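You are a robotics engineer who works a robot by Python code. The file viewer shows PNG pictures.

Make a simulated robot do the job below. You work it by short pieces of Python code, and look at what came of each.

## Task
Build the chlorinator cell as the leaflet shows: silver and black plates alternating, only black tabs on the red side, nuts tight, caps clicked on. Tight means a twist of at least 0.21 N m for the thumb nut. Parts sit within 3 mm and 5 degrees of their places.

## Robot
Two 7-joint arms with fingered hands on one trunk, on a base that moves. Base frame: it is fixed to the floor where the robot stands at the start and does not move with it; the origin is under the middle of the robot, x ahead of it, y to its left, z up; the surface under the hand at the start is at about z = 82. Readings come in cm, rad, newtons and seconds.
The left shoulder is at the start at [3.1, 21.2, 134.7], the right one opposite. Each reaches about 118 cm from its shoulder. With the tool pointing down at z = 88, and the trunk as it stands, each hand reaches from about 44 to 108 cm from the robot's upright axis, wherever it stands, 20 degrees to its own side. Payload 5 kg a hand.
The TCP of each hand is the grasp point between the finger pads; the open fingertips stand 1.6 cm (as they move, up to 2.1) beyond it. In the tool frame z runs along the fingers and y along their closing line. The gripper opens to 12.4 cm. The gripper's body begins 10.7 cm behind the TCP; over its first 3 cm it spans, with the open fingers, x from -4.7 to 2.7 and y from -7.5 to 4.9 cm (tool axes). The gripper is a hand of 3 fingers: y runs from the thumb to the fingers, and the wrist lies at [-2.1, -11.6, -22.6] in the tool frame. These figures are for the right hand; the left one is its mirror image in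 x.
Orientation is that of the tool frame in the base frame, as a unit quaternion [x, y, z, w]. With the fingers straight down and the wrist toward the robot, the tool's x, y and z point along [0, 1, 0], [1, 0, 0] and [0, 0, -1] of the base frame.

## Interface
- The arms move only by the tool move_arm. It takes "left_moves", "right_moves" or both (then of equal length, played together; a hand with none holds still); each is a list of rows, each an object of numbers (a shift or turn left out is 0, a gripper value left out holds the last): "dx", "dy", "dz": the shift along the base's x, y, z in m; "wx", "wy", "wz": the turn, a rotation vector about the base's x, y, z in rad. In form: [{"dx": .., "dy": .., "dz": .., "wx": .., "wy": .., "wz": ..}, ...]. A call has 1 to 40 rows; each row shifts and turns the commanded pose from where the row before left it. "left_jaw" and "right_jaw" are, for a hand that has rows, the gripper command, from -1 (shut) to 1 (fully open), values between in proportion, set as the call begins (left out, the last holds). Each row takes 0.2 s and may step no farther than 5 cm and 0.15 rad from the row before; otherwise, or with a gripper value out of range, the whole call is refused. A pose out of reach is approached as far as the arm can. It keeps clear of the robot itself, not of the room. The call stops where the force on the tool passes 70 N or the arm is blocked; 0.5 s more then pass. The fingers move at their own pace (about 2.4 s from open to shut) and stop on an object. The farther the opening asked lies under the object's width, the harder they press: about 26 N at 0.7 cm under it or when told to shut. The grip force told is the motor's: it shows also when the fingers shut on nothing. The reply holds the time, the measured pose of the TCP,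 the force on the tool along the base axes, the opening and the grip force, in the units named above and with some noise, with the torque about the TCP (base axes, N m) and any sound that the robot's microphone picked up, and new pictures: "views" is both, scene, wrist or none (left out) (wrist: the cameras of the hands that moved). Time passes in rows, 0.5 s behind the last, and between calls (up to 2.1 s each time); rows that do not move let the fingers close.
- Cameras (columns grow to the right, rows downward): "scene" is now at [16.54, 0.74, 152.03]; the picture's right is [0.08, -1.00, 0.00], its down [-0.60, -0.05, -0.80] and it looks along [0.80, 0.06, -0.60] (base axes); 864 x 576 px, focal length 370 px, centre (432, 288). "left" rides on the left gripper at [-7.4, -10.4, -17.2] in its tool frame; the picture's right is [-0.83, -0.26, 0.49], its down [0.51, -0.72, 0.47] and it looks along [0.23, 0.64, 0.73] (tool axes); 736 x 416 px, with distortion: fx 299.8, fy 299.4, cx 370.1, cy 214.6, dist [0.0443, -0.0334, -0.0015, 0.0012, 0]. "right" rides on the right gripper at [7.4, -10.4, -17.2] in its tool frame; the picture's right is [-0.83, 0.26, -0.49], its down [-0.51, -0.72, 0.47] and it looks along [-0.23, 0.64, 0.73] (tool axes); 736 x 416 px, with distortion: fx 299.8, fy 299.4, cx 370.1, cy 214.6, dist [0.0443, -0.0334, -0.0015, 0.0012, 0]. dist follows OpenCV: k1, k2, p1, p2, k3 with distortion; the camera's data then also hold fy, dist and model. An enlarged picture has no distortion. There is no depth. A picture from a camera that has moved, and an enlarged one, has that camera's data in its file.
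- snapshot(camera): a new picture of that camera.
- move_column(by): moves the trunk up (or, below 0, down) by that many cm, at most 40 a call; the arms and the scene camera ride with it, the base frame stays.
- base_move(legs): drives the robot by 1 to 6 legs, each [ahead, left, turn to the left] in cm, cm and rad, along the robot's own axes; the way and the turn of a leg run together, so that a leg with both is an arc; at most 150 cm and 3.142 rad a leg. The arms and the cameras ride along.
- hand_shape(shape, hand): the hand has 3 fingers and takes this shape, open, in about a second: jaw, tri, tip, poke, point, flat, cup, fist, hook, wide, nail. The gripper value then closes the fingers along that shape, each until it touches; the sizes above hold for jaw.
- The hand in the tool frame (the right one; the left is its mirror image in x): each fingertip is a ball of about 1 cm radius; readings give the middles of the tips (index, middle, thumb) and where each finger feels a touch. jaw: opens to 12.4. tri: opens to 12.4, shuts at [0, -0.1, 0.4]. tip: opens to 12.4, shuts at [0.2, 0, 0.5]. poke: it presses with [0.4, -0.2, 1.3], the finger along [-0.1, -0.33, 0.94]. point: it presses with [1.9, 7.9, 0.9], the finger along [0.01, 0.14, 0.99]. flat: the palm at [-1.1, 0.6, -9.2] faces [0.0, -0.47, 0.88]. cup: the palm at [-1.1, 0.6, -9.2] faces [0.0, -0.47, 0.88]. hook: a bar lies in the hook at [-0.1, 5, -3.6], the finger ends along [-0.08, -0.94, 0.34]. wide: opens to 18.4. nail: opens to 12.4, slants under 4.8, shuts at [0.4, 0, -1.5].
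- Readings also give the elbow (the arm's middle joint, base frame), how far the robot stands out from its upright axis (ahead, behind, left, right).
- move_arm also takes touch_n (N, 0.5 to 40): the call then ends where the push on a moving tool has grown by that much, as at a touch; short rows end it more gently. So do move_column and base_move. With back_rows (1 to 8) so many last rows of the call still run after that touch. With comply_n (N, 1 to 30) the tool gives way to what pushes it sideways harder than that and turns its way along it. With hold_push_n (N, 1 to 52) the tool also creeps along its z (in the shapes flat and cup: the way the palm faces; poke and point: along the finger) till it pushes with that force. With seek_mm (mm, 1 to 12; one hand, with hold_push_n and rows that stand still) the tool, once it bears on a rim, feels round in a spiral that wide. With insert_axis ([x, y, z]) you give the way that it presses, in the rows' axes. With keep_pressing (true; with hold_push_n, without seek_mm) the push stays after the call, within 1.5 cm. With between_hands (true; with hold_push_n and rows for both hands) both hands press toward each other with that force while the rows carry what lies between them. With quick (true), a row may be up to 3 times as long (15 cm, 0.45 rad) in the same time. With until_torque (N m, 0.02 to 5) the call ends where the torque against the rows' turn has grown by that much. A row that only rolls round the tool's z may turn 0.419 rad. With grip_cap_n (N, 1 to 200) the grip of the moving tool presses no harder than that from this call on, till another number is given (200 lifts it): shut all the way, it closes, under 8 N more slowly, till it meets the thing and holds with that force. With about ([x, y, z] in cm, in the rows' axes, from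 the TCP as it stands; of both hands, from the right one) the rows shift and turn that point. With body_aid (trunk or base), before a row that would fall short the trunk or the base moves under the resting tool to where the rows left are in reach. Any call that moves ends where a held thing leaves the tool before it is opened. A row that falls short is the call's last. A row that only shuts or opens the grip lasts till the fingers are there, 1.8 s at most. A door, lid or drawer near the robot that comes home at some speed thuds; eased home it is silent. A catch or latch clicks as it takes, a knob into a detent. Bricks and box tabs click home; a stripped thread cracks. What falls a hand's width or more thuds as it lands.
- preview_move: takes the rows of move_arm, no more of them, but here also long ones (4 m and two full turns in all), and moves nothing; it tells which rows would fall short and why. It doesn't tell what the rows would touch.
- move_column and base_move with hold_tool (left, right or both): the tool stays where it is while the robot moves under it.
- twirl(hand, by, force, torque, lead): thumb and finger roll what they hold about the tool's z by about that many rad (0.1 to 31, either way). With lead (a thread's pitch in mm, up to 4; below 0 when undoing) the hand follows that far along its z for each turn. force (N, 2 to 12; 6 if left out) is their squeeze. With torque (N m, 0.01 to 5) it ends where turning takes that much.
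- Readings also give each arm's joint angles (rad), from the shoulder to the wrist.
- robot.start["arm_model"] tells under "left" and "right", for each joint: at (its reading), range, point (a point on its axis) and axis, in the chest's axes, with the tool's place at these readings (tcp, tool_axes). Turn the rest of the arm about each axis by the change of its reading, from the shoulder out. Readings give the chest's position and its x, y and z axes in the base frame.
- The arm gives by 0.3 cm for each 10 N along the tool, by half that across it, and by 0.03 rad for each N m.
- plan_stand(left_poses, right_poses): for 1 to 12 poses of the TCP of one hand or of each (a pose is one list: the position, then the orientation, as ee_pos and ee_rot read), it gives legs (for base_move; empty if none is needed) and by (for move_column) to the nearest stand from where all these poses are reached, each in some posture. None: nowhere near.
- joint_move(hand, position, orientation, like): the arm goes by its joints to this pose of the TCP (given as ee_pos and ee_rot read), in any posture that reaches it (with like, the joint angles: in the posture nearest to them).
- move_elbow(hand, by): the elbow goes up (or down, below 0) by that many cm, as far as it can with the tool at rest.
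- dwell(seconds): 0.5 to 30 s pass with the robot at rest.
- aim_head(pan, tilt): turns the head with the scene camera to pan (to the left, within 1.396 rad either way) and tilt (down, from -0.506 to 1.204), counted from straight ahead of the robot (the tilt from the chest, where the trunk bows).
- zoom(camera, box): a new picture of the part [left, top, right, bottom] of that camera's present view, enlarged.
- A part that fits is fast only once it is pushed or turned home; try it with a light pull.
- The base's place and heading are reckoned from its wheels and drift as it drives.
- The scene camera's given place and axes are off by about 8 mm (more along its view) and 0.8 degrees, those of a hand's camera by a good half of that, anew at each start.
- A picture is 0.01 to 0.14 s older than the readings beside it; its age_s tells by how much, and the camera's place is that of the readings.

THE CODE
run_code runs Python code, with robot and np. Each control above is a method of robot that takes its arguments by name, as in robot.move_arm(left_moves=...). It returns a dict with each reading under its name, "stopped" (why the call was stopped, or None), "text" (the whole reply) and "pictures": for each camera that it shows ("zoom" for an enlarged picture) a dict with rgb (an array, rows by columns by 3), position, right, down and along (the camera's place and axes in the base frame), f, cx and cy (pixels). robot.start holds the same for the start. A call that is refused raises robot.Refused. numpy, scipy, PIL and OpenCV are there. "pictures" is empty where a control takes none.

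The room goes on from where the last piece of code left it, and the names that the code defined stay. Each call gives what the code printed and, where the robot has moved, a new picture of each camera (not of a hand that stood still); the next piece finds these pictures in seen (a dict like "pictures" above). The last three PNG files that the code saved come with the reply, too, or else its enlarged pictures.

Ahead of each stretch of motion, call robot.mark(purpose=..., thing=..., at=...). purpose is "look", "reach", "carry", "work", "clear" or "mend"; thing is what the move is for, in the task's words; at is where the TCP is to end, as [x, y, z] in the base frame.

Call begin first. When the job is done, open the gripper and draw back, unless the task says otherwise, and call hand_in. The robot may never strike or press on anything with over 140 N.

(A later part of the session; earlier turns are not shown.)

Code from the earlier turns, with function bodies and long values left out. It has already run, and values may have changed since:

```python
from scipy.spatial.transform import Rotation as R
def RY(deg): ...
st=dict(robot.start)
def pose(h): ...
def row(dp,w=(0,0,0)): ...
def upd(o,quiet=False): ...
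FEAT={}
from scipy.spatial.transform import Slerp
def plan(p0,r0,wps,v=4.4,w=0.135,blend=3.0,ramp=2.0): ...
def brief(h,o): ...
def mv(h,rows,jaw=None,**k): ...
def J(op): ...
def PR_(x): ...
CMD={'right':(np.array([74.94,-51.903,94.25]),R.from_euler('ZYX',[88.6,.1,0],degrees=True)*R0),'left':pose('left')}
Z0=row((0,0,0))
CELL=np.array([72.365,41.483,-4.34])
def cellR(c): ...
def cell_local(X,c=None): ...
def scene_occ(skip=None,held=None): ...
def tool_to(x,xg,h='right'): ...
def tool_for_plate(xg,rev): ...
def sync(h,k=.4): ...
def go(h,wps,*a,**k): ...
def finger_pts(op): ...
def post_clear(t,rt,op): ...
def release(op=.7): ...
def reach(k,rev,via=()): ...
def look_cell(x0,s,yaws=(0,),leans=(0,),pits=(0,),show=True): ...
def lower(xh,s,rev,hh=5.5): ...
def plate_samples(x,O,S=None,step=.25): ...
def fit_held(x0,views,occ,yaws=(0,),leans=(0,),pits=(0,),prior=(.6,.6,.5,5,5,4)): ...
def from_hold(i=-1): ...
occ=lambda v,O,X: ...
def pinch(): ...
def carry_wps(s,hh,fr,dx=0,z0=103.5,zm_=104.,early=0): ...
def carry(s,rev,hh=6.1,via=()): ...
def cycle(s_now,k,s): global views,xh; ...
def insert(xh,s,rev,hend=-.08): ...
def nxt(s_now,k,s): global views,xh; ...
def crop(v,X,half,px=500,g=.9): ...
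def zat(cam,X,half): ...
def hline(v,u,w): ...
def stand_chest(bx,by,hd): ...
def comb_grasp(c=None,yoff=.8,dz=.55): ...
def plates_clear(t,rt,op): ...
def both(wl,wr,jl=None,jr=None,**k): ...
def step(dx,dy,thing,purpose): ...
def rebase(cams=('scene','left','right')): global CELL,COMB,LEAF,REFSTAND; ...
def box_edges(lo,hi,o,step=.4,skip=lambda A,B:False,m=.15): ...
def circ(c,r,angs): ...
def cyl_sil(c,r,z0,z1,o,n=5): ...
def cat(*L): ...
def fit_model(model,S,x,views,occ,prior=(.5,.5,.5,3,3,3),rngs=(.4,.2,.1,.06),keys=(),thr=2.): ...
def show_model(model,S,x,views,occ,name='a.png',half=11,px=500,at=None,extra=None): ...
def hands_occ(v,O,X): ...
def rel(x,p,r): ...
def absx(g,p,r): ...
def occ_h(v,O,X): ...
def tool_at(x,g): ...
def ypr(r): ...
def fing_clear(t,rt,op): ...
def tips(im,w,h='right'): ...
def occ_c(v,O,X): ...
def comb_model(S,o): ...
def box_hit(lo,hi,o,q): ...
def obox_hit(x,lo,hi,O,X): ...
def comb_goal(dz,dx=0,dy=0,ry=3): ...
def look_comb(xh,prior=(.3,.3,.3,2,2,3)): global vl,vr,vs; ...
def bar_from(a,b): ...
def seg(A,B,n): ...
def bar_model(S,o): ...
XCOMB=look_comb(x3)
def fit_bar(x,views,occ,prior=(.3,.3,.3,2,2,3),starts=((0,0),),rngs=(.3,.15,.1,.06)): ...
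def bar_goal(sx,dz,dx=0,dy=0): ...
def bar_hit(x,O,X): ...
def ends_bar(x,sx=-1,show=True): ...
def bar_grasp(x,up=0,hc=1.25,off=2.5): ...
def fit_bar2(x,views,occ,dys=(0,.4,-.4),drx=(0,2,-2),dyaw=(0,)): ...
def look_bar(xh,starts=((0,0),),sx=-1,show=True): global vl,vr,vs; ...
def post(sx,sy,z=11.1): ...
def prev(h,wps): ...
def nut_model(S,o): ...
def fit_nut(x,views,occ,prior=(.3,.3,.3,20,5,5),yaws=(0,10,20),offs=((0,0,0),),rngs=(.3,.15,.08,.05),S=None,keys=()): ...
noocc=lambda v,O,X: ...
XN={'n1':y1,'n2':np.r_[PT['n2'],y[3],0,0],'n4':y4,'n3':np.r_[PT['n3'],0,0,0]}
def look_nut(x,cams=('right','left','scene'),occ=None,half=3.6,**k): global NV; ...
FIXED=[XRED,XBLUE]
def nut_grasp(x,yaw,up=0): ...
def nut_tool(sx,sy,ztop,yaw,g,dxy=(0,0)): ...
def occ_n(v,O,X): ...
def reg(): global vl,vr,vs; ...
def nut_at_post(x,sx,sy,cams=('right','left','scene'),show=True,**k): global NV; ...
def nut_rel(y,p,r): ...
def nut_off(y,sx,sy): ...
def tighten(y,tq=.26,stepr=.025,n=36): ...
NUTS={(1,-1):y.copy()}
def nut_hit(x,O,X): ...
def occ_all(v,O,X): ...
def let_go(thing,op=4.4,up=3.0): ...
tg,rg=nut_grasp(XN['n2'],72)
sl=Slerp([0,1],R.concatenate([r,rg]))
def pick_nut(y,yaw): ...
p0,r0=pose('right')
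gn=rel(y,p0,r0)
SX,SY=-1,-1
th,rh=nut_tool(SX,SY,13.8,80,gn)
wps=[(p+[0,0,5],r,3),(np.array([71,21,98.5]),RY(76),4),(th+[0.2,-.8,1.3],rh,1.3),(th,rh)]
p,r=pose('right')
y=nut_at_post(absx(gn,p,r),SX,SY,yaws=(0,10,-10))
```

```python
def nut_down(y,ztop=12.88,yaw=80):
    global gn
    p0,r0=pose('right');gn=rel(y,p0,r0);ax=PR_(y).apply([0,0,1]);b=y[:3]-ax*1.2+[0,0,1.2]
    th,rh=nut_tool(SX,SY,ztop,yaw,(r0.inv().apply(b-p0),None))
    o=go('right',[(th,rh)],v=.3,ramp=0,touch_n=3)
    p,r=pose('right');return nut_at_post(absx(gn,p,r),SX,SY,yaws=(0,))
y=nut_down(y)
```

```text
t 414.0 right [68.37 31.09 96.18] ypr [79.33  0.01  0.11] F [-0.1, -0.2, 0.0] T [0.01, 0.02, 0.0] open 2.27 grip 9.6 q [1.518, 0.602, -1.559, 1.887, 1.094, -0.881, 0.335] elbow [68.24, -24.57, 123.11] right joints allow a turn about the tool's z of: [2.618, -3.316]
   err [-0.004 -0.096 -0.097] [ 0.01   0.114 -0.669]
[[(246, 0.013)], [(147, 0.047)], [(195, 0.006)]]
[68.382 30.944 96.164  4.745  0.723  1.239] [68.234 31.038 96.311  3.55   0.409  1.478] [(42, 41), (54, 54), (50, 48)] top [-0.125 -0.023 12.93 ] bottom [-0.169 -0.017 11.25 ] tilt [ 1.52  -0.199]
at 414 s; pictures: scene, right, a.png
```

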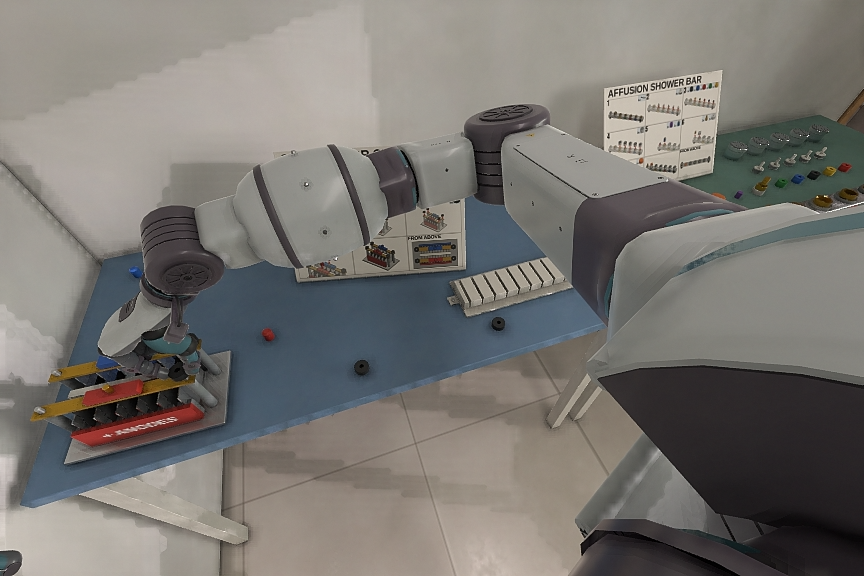

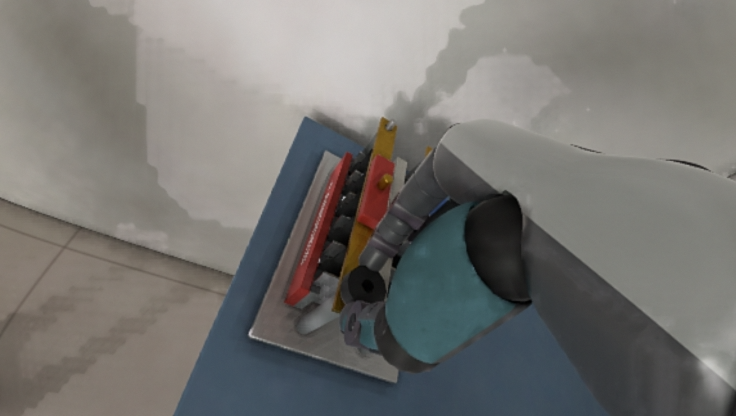

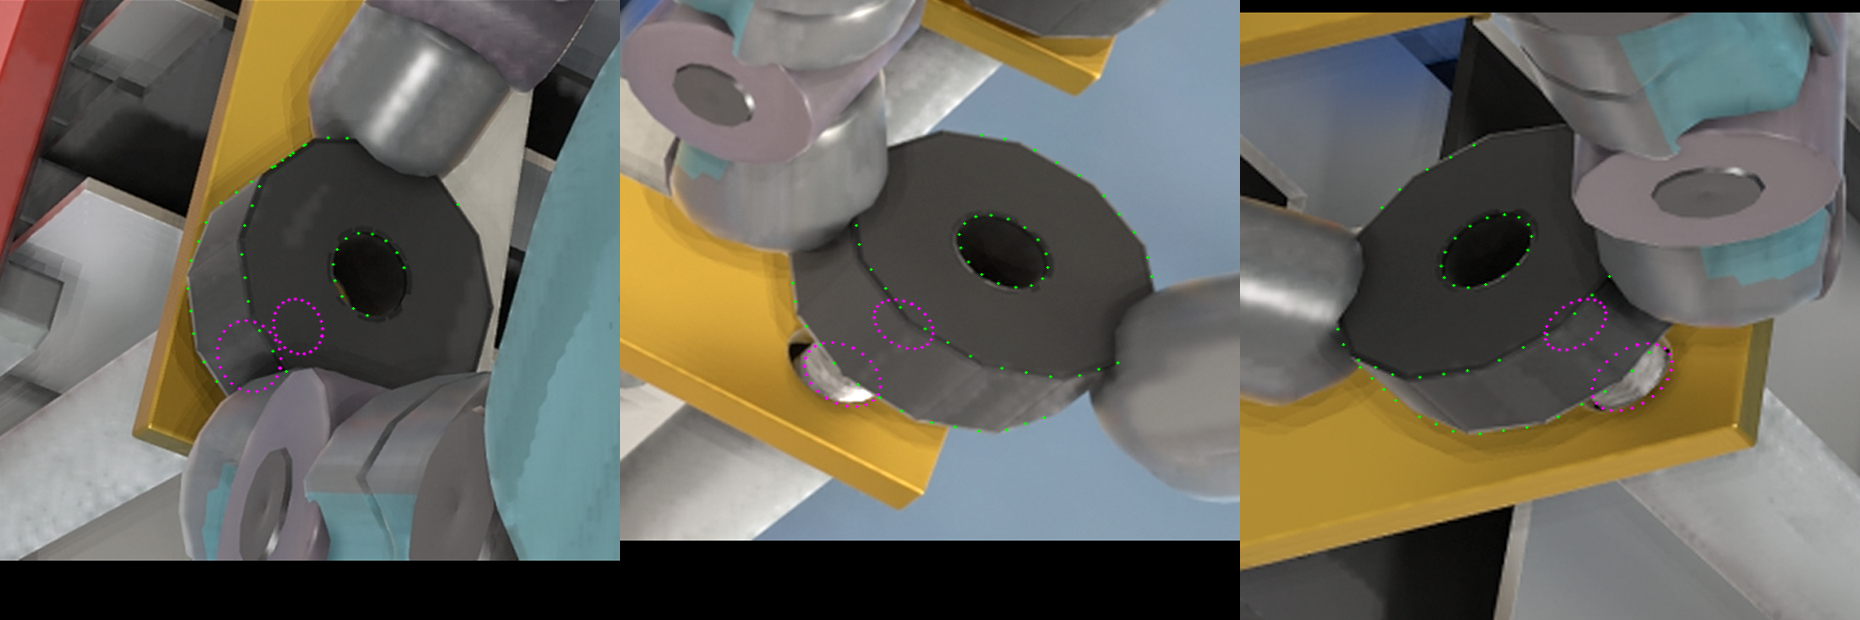

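```python
def nut_on(y,k=.75):
    e=nut_off(y,SX,SY);p,r=CMD['right'];d=cellR(CELL).apply([-e[0],-e[1],0])*k;dz=cell_local(y[:3])[2]-11.85
    robot.mark(purpose='work',thing='thumb nut',at=(p+d-[0,0,dz]).tolist())
    o=go('right',[(p+d+[0,0,-.08],r,0),(p+d+[0,0,-dz],r)],v=.17,ramp=0,touch_n=3)
    p,r=pose('right');return nut_at_post(absx(gn,p,r),SX,SY,yaws=(0,))
y=nut_on(y)
```

```text
t 415.9 right [68.48 31.27 95.44] ypr [79.45  0.02  0.23] F [1.0, 0.4, -0.1] T [0.09, -0.01, 0.0] open 2.25 grip 9.7 q [1.506, 0.6, -1.56, 1.876, 1.086, -0.873, 0.33] elbow [67.9, -24.92, 122.66] right joints allow a turn about the tool's z of: [2.618, -3.142] stopped in row 7 (right hand): the force on the tool changed by as much as was asked; the commanded pose now lies on the row's line, as far along as the tool got
[[(245, 0.012)], [(143, 0.03)], [(192, 0.006)]]
[68.492 31.124 95.424  4.857  0.743  1.352] [68.386 31.084 95.473  3.13  -0.016  0.189] [(35, 33), (55, 54), (51, 49)] top [ 0.023  0.035 12.092] bottom [ 0.018  0.034 10.412] tilt [0.185 0.041]
at 416 s; pictures: scene, right, a.png
```

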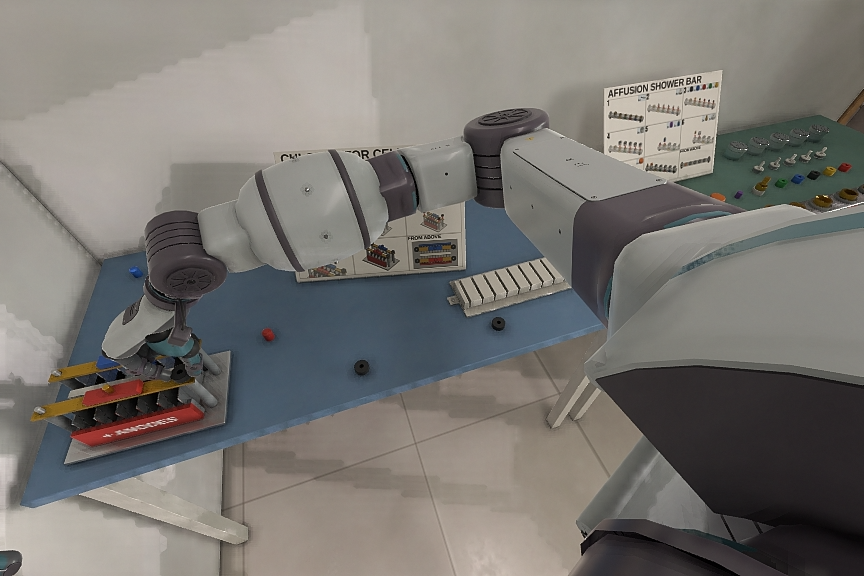

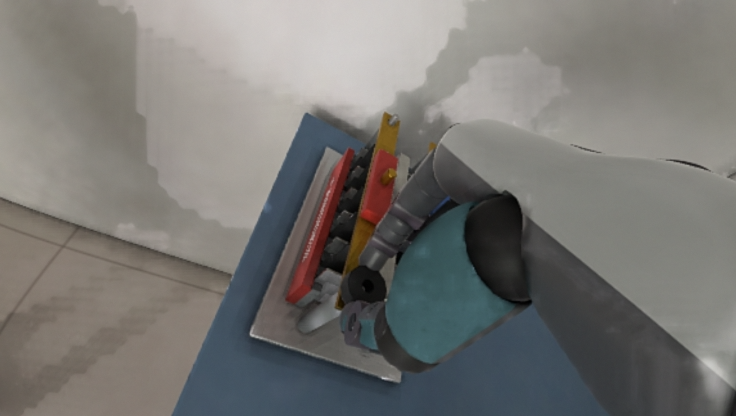

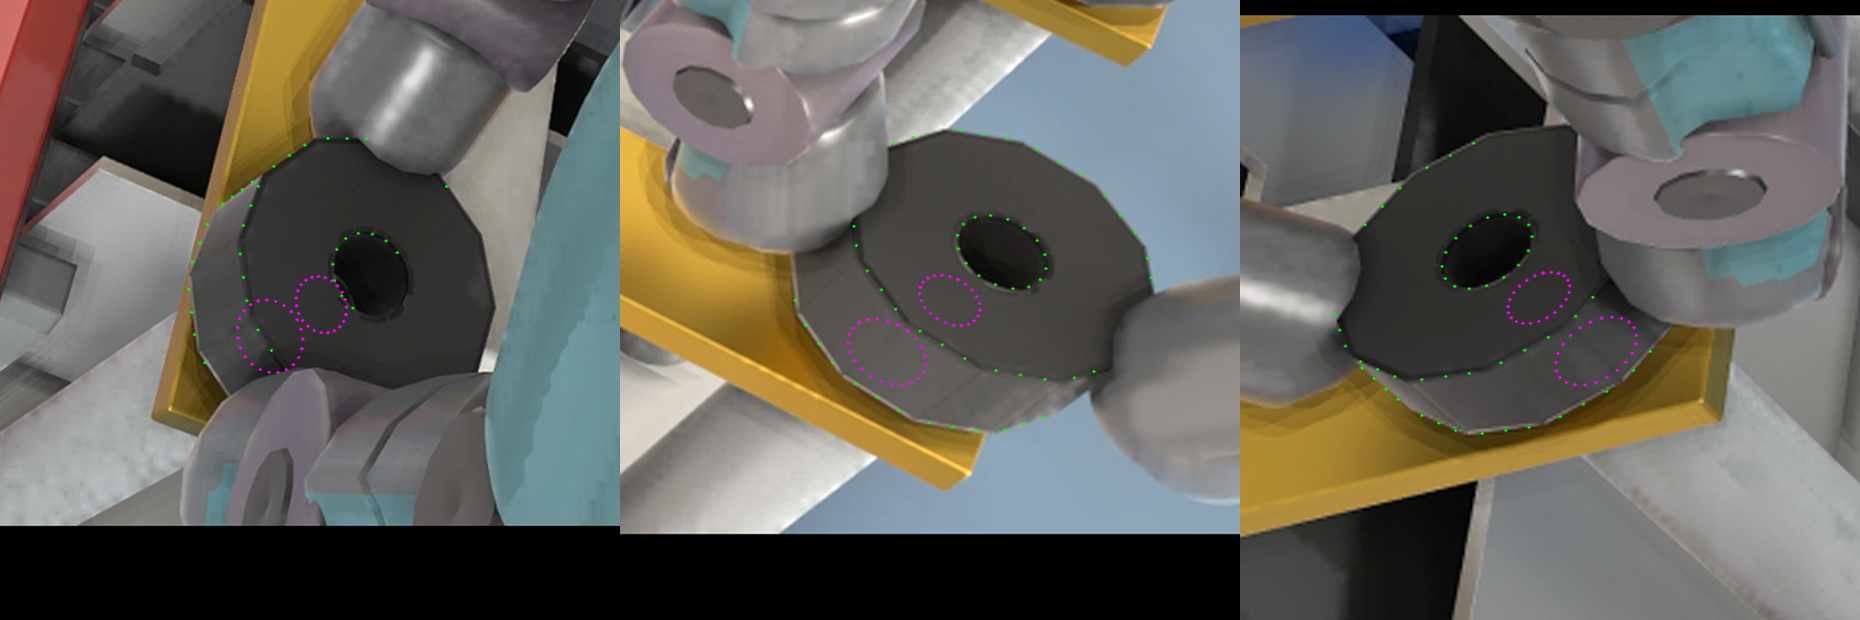

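```python
robot.mark(purpose='work',thing='thumb nut',at=(pose('right')[0]-[0,0,.5]).tolist())
o=upd(robot.twirl(hand='right',by=16.2,lead=1.8),True);brief('right',o);CMD['right']=pose('right')
y=nut_at_post(y-[0,0,.48,0,0,0],SX,SY,yaws=(0,10,20));print(st['right_fingertips'])
```

```text
t 459.7 right [68.4  31.21 94.99] ypr [79.45  0.02  0.23] F [-0.2, -0.4, -0.5] T [-0.01, -0.01, -0.01] open 2.82 grip 0.1 q [1.501, 0.599, -1.562, 1.874, 1.08, -0.869, 0.33] elbow [68.19, -24.71, 122.56] fingers rolled: 16.179 strokes: 22
[[(245, 0.012)], [(147, 0.037)], [(180, 0.005)]]
[68.386 31.084 94.993  3.13  -0.016  0.189] [68.38  31.081 95.007 16.69   0.117  0.14 ] [(56, 55), (68, 65), (63, 62)] top [ 0.017  0.031 11.625] bottom [0.012 0.033 9.945] tilt [ 0.173 -0.058]
[[0.67, 2.41, 0.64], [-1.34, -0.3, -6.23], [-0.55, -2.67, 0.46]]
at 460 s; pictures: scene, right, a.png
```

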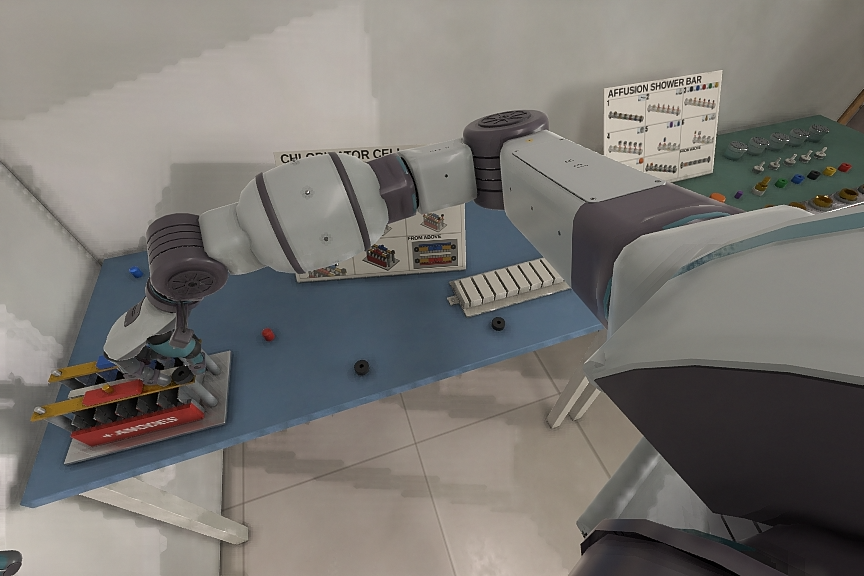

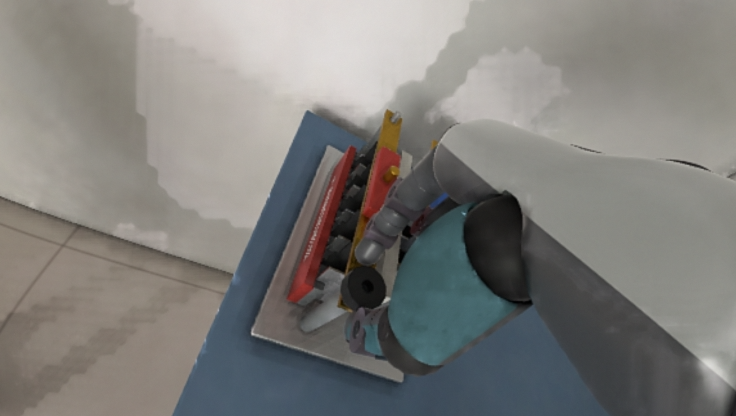

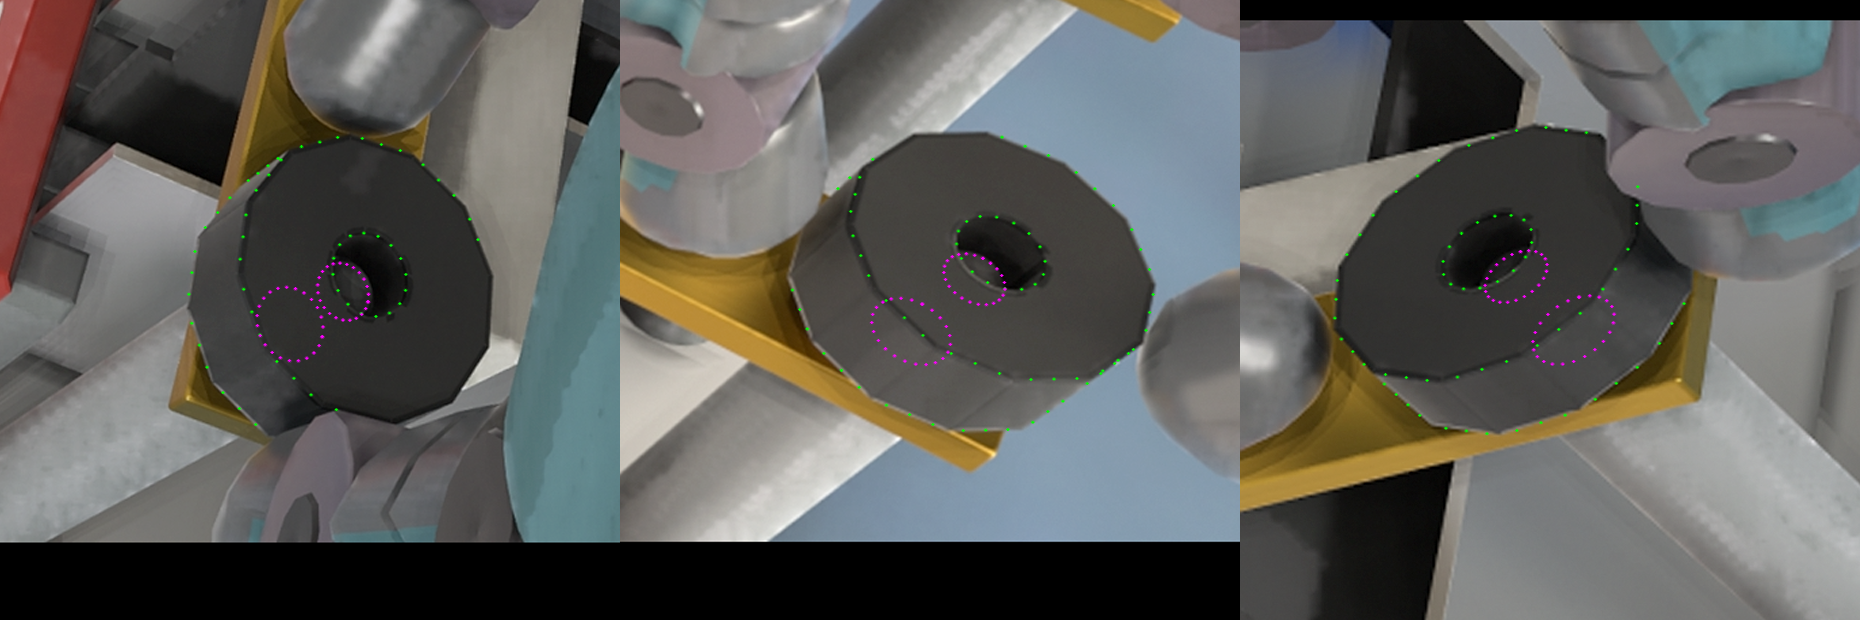

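```python
def tighten(y,rng=1.8,goal=.31):
    p,r=pose('right');yaw=ypr(r)[0];rt=RY(yaw);t=np.r_[y[:2],y[2]+.03]-rt.apply([.1,-.1,0])
    robot.mark(purpose='work',thing='thumb nut',at=t.tolist())
    e=t-p;e=e*(np.abs(e)>.08)
    o=mv('right',[row(e,[0,0,0]),Z0,Z0],-1,grip_cap_n=200);print(st['right_fingertips'],st.get('right_touch'))
    return turn_on(y,rng,goal)
def turn_on(y,rng,goal=.31):
    p,r=pose('right');ab=np.r_[y[:2]-p[:2],0];T0=st['right_torque'][2]
    if T0<.1:
        o=mv('right',[row([0,0,0],[0,0,-.05])]*int(rng/.05),until_torque=float(max(.12-T0,.09)),about=ab.tolist());print(st['right_fingertips'])
        if not o['stopped']: CMD['right']=pose('right');return o
    for k in range(2):
        T=st['right_torque'][2]
        if T>goal-.025 or 'crack' in st['text']: break
        p,r=pose('right');ab=np.r_[y[:2]-p[:2],0]
        o=mv('right',[row([0,0,0],[0,0,-.02])]*16,until_torque=float(max(goal-T,.06)),about=ab.tolist());print(st['right_fingertips'],st.get('right_touch'))
        if not o['stopped']: break
    CMD['right']=pose('right');return o
print(prev('right',[(pose('right')[0],RY(-40))]))
o=tighten(y,1.7)
y=nut_at_post(y,SX,SY,yaws=(0,10,20))
```

```text
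every row is in reach
t 460.8 right [68.43 31.2  94.95] ypr [79.45  0.02  0.23] F [-0.3, 0.8, -0.2] T [0.04, 0.02, -0.02] open 2.01 grip 25.4 q [1.501, 0.599, -1.562, 1.873, 1.08, -0.867, 0.328] elbow [67.77, -24.4, 121.97] right joints allow a turn about the tool's z of: [2.618, -3.142]
[[0.22, 1.89, 0.52], [-1.33, -0.45, -6.19], [-0.04, -2.32, 0.31]] [[0.09, 1.35, 0.5], None, [-0.02, -1.6, 0.28]]
t 468.4 right [68.54 31.01 95.04] ypr [-17.25   0.09   0.07] F [-4.0, -1.1, 0.8] T [0.0, -0.03, 0.11] open 1.85 grip 26.1 q [1.332, 0.29, -1.417, 1.838, 0.534, -2.002, 1.97] elbow [65.24, -10.76, 113.34] right joints allow a turn about the tool's z of: [0.873, -4.887]
[[0.31, 1.74, 0.39], [-1.16, -0.17, -7.07], [-0.17, -2.42, 0.38]]
[[(252, 0.014)], [(198, 0.018)], [(172, 0.007)]]
[68.38  31.081 95.007 16.69   0.117  0.14 ] [68.419 31.088 94.947 12.055 -0.09   0.067] [(42, 40), (0, 0), (30, 29)] top [ 0.055  0.041 11.566] bottom [0.054 0.038 9.886] tilt [0.039 0.106]
at 468 s; pictures: scene, right, a.png
```

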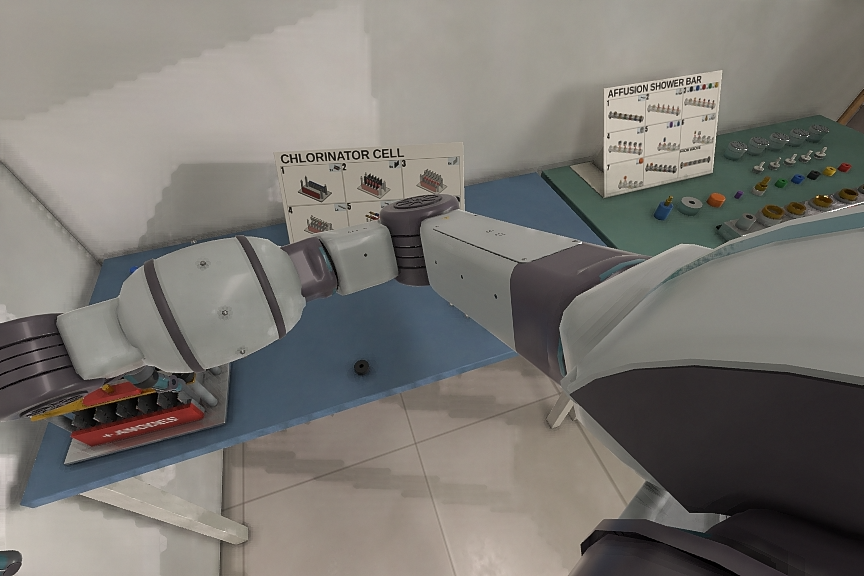

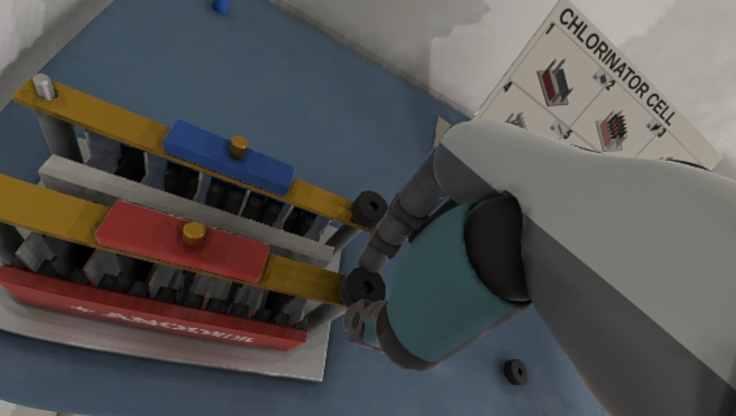

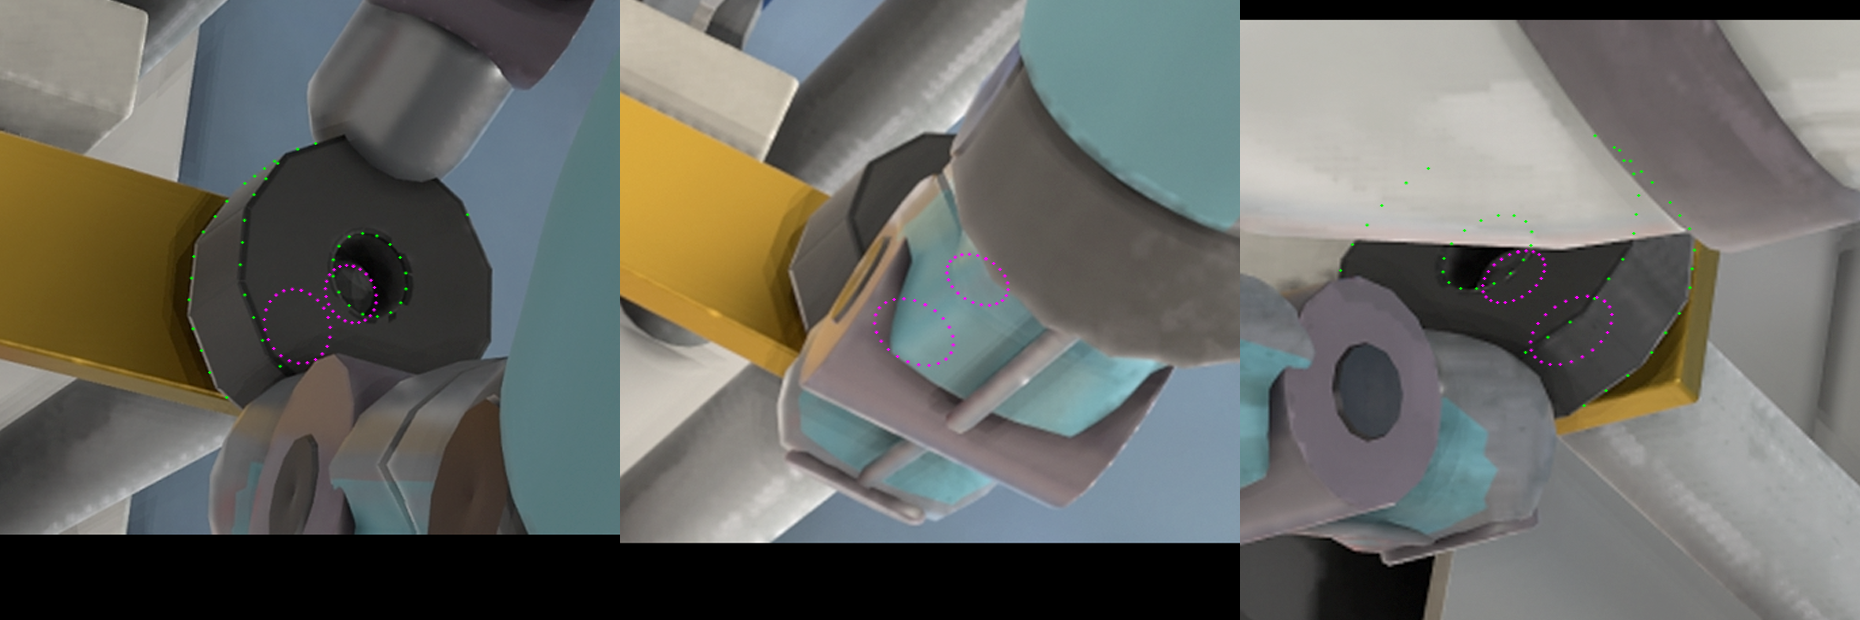

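```python
o=turn_on(y,.3);print(o['text'].split('\n')[-1])
y=nut_at_post(y,SX,SY,yaws=(0,10,20))
```

```text
t 472.0 right [68.52 30.99 95.02] ypr [-35.38  -0.1   -0.31] F [-5.9, -1.7, 0.0] T [-0.01, 0.03, 0.16] open 1.86 grip 25.6 q [1.529, 0.23, -1.621, 1.735, 0.867, -2.014, 2.409] elbow [67.9, -7.01, 121.58] right joints allow a turn about the tool's z of: [0.524, -2.094]
[[0.23, 1.79, 0.54], [-1.16, -0.17, -7.07], [-0.07, -2.41, 0.41]] [[0.08, 1.22, 0.49], None, [0.0, -1.51, 0.4]]
stops so far: 1
[[(238, 0.013)], [(132, 0.013)], [(190, 0.007)]]
[68.419 31.088 94.947 12.055 -0.09   0.067] [68.411 31.081 94.964 21.305  0.141  0.065] [(38, 38), (3, 3), (55, 55)] top [ 0.048  0.034 11.583] bottom [0.044 0.036 9.903] tilt [ 0.12  -0.098]
at 472 s; pictures: scene, right, a.png
```

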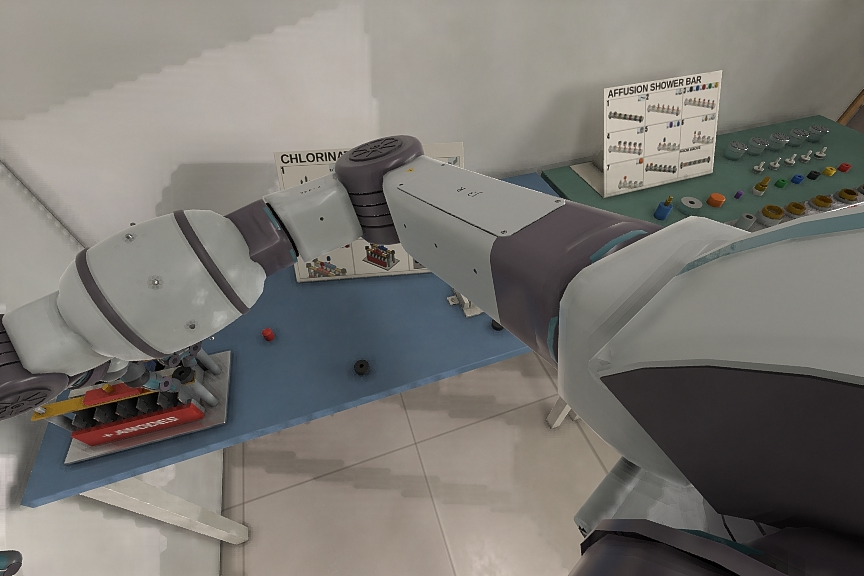

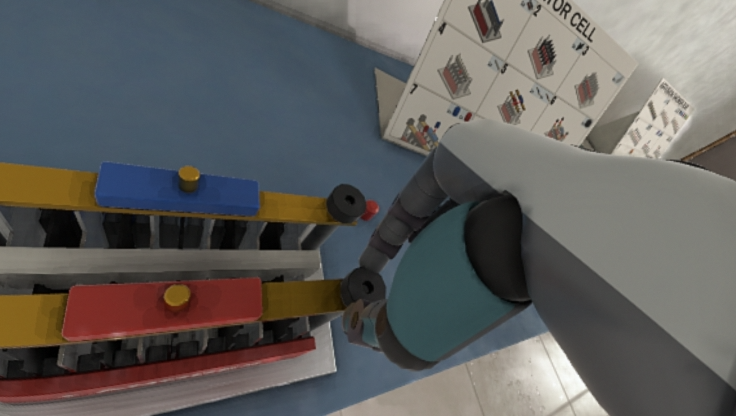

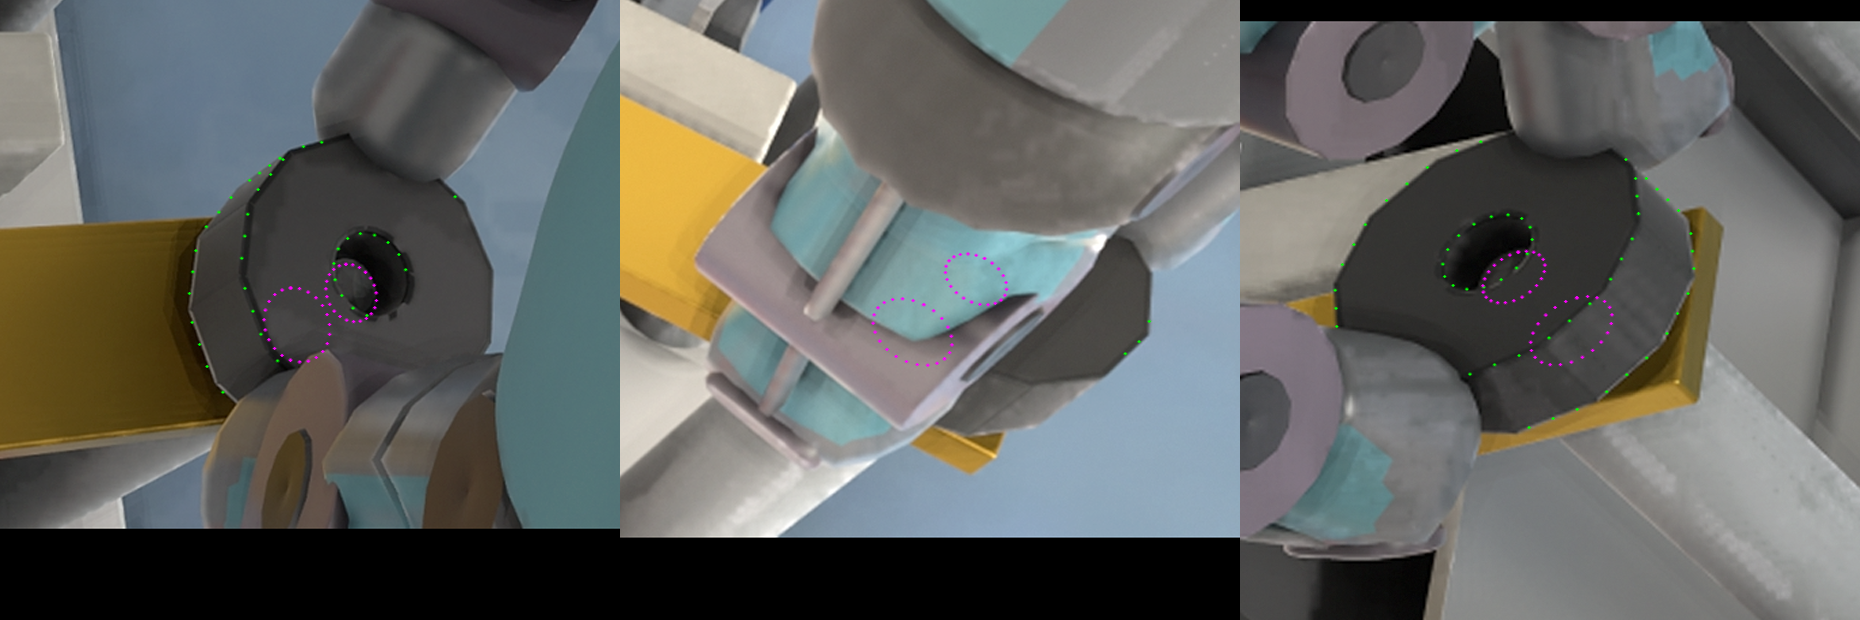

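```python
def regrip(y,yaw):
    p,r=pose('right');CMD['right']=(p,r);rt=RY(yaw);t=np.r_[y[:2],y[2]+.1]-rt.apply([.1,-.1,0])
    robot.mark(purpose='work',thing='thumb nut',at=t.tolist())
    o=mv('right',[Z0,Z0]+plan(p,r,[(t,rt)],w=.145,ramp=1),J(4.0));CMD['right']=(t,rt)
    e=t-[0,0,.05]-pose('right')[0];e=e*(np.abs(e)>.1)*.8
    o=mv('right',[row(e,[0,0,0]),Z0],-1);print(st['right_fingertips'],st.get('right_touch'));CMD['right']=pose('right')
def turn_to(y,rng,goal=.3,stepr=.04):
    p,r=pose('right');ab=np.r_[y[:2]-p[:2],0];T0=st['right_torque'][2]
    o=mv('right',[row([0,0,0],[0,0,-stepr])]*min(40,int(rng/stepr)),until_torque=float(max(goal-T0*.5,.06)),about=ab.tolist());print(st['right_fingertips'],st.get('right_touch'));CMD['right']=pose('right');return o
k=np.round((68+1-y[3]-15)/30);regrip(y,y[3]+15+30*k-1)
y=nut_at_post(y,SX,SY,yaws=(0,10,20),show=False)
o=turn_to(y,1.5,.27)
y=nut_at_post(y,SX,SY,yaws=(0,10,20))
```

```text
t 477.4 right [68.66 31.12 95.19] ypr [64.93  0.11 -0.02] F [-1.1, -0.6, 0.6] T [-0.04, 0.01, 0.0] open 4.27 grip 0.0 q [1.789, 0.546, -1.929, 1.929, 0.887, -0.763, 0.93] elbow [69.93, -21.52, 132.9] right joints allow a turn about the tool's z of: [2.269, -0.349]
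t 478.3 right [68.45 31.17 95.05] ypr [64.82  0.16  0.2 ] F [0.0, 0.2, -0.4] T [0.0, -0.01, 0.01] open 3.14 grip 0.1 q [1.785, 0.546, -1.927, 1.927, 0.885, -0.764, 0.934] elbow [69.83, -21.62, 132.53] right joints allow a turn about the tool's z of: [2.269, -0.349]
[[0.21, 2.33, 0.44], [-1.14, -0.39, -5.72], [-0.03, -2.6, 0.32]] [[0.13, 1.48, 0.5], None, None]
[[(245, 0.011)], [(145, 0.025)], [(194, 0.006)]]
[68.411 31.081 94.964 21.305  0.141  0.065] [68.378 31.08  94.954 52.418  0.166 -0.103] [(46, 43), (64, 62), (43, 39)] top [ 0.015  0.031 11.572] bottom [0.013 0.036 9.892] tilt [ 0.083 -0.177]
t 485.5 right [68.64 30.87 95.02] ypr [14.38  0.12  0.34] F [0.3, 0.0, 0.7] T [0.02, -0.02, 0.24] open 2.33 grip 26.8 q [1.663, 0.417, -1.792, 1.958, 0.691, -1.468, 1.784] elbow [70.02, -15.65, 127.41] right joints allow a turn about the tool's z of: [1.396, -1.222] stopped in row 24 (right hand): the torque grew by the amount asked; the commanded pose is now the measured one
[[0.18, 1.88, 0.49], [-1.22, -0.29, -7.14], [0.24, -2.33, 0.26]] [[0.26, 1.22, 0.6], None, [0.31, -1.56, 0.29]]
[[(252, 0.013)], [(202, 0.015)], [(201, 0.008)]]
[68.378 31.08  94.954 52.418  0.166 -0.103] [68.367 31.085 94.952 50.654  0.124 -0.058] [(37, 35), (42, 42), (22, 20)] top [ 0.004  0.035 11.571] bottom [0.002 0.038 9.891] tilt [ 0.069 -0.119]
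at 486 s; pictures: scene, right, a.png
```

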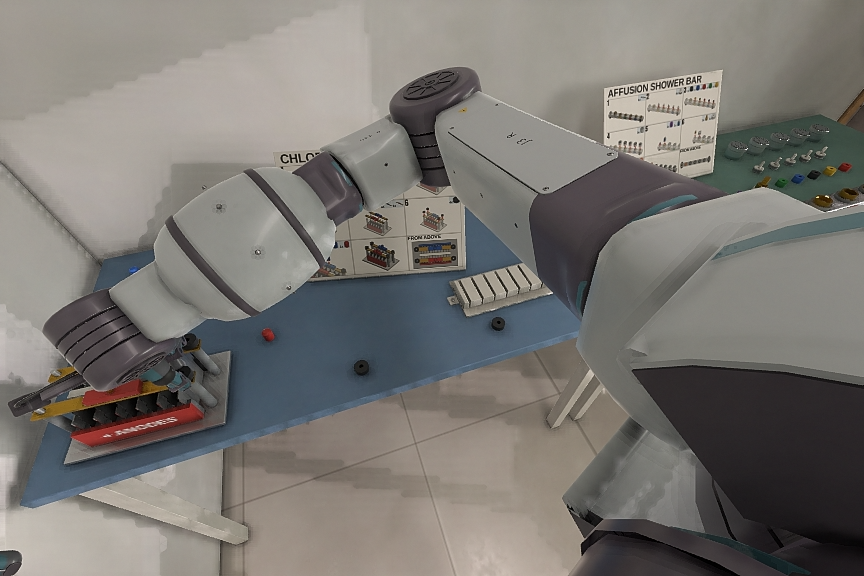

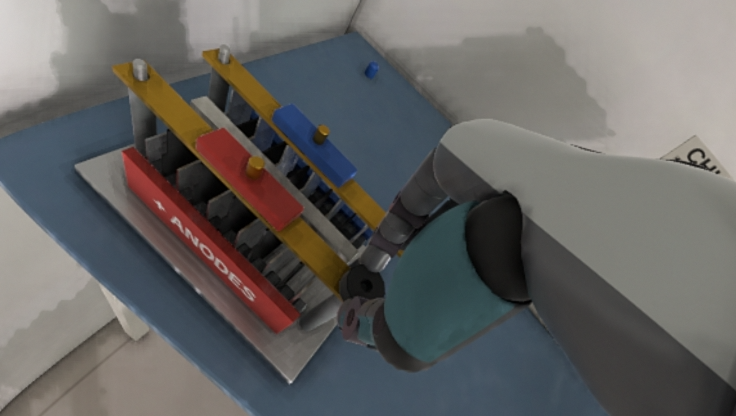

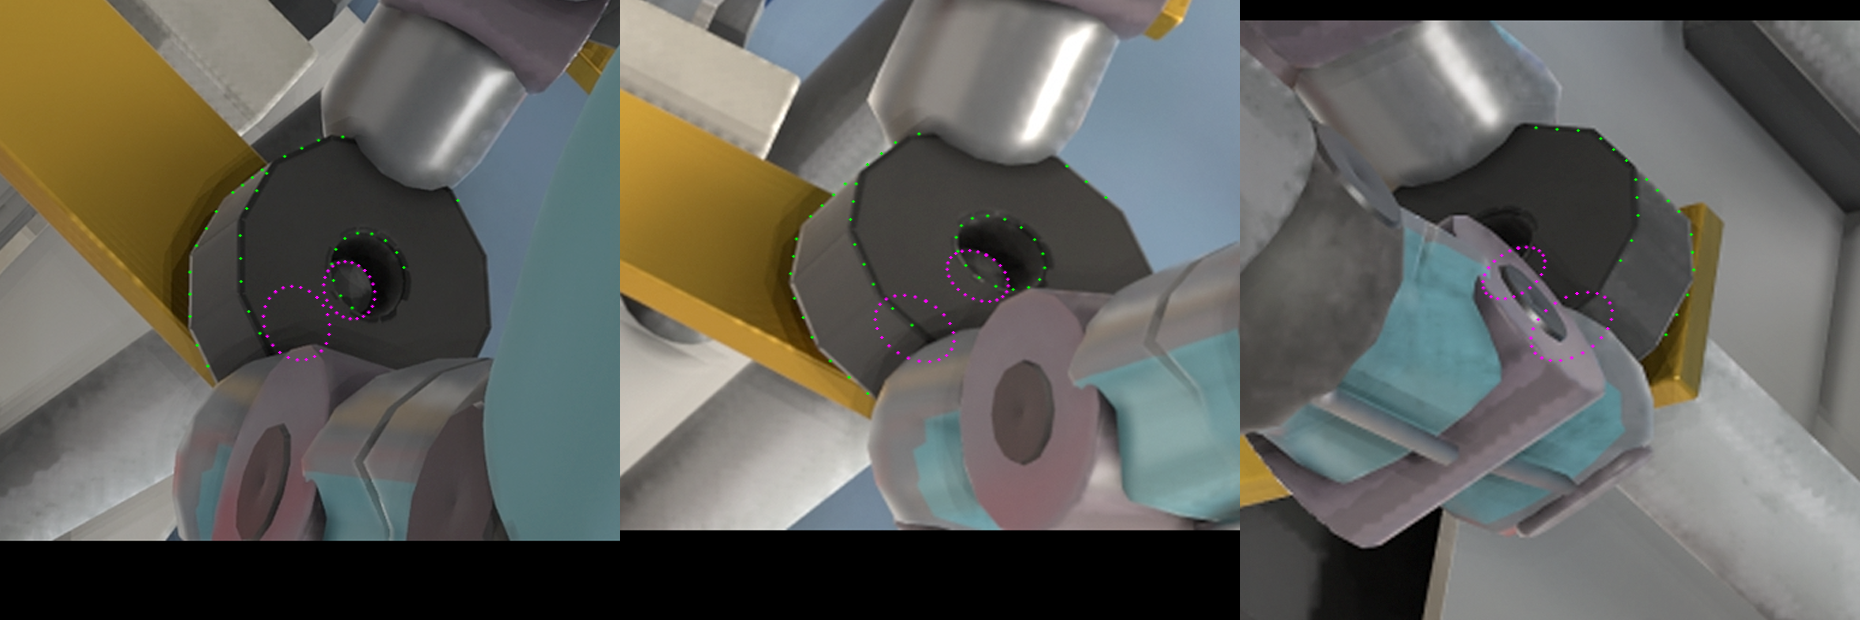

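```python
p,r=pose('right');ab=np.r_[y[:2]-p[:2],0]
o=mv('right',[row([0,0,0],[0,0,-.035])]*12,until_torque=.09,about=ab.tolist());CMD['right']=pose('right');print(st['right_fingertips'],st.get('right_touch'))
y=nut_at_post(y,SX,SY,yaws=(0,10,20))
```

```text
t 487.9 right [68.51 31.06 95.  ] ypr [ 5.59 -0.02  0.32] F [-0.2, 1.6, 0.2] T [0.01, -0.04, 0.21] open 2.31 grip 26.3 q [1.644, 0.382, -1.772, 1.937, 0.709, -1.58, 1.908] elbow [69.58, -13.92, 126.2] right joints allow a turn about the tool's z of: [1.222, -1.396] stopped in row 6 (right hand): the torque grew by the amount asked; the commanded pose is now the measured one
[[0.18, 1.88, 0.49], [-1.22, -0.29, -7.14], [0.09, -2.3, 0.34]] [[0.19, 1.31, 0.46], None, [0.13, -1.51, 0.33]]
[[(252, 0.014)], [(196, 0.015)], [(193, 0.007)]]
[68.367 31.085 94.952 50.654  0.124 -0.058] [68.397 31.082 94.951 76.2    0.213 -0.079] [(34, 34), (29, 29), (34, 33)] top [ 0.034  0.034 11.569] bottom [0.029 0.037 9.889] tilt [ 0.198 -0.113]
at 488 s; pictures: scene, right, a.png
```

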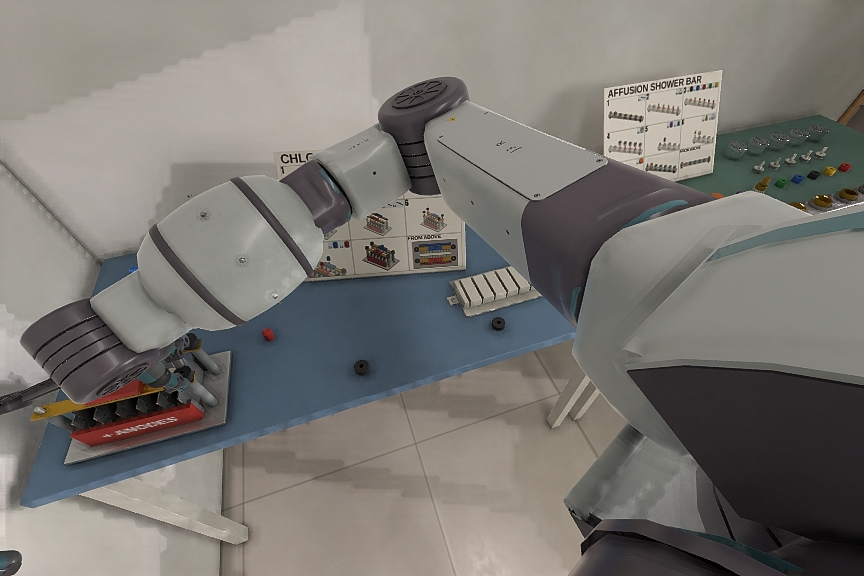

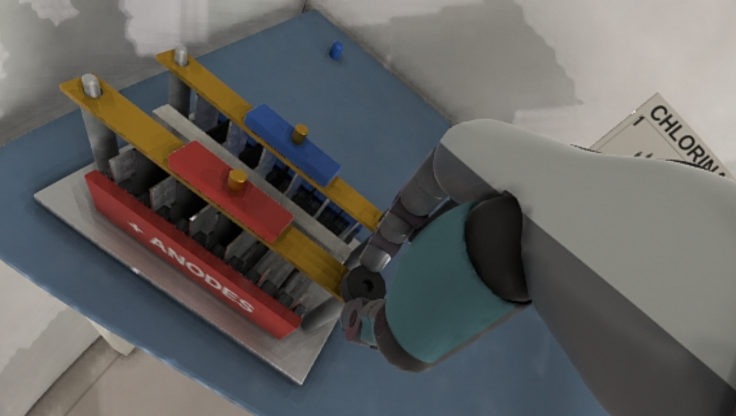

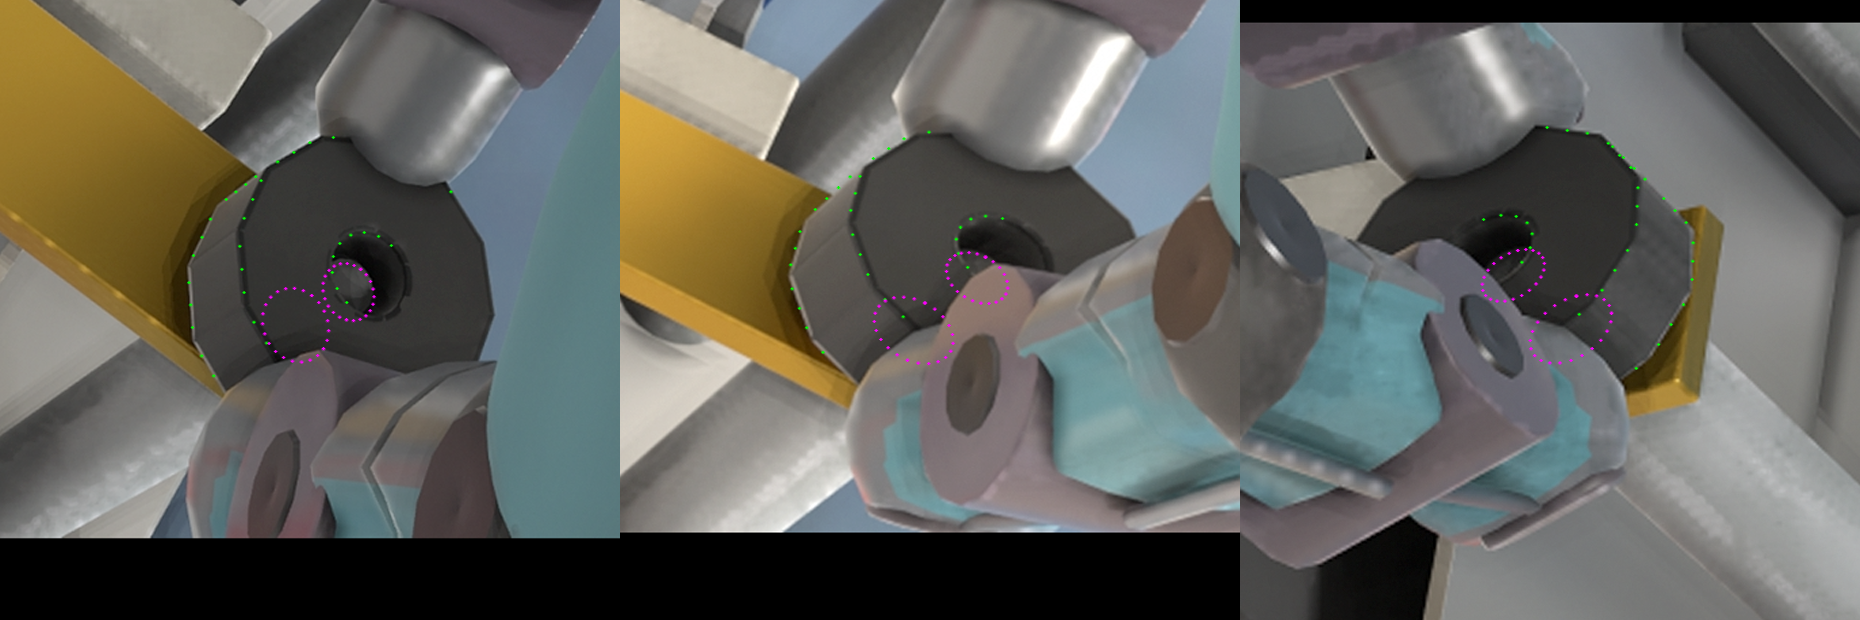

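```python
p,r=pose('right');ab=np.r_[y[:2]-p[:2],0]
o=mv('right',[row([0,0,0],[0,0,-.035])]*11,until_torque=.17,about=ab.tolist());CMD['right']=pose('right');print(st['right_fingertips'],st.get('right_touch'))
y=nut_at_post(y,SX,SY,yaws=(0,10,20))
```

```text
t 491.6 right [68.48 31.05 95.04] ypr [-16.1    0.09   0.64] F [0.7, 1.7, 0.2] T [0.02, -0.05, 0.35] open 2.26 grip 26.2 q [1.587, 0.302, -1.702, 1.854, 0.78, -1.824, 2.185] elbow [69.01, -10.19, 123.96] right joints allow a turn about the tool's z of: [0.873, -1.745]
[[0.19, 1.97, 0.54], [-1.22, -0.29, -7.14], [-0.12, -2.34, 0.29]] [[0.1, 1.42, 0.48], None, [0.12, -1.44, 0.42]]
[[(252, 0.013)], [(206, 0.017)], [(188, 0.007)]]
[68.397 31.082 94.951 76.2    0.213 -0.079] [68.418 31.083 94.941 90.877 -0.201  0.426] [(43, 43), (5, 5), (48, 47)] top [ 0.055  0.036 11.559] bottom [0.062 0.025 9.879] tilt [-0.24   0.406]
at 492 s; pictures: scene, right, a.png
```

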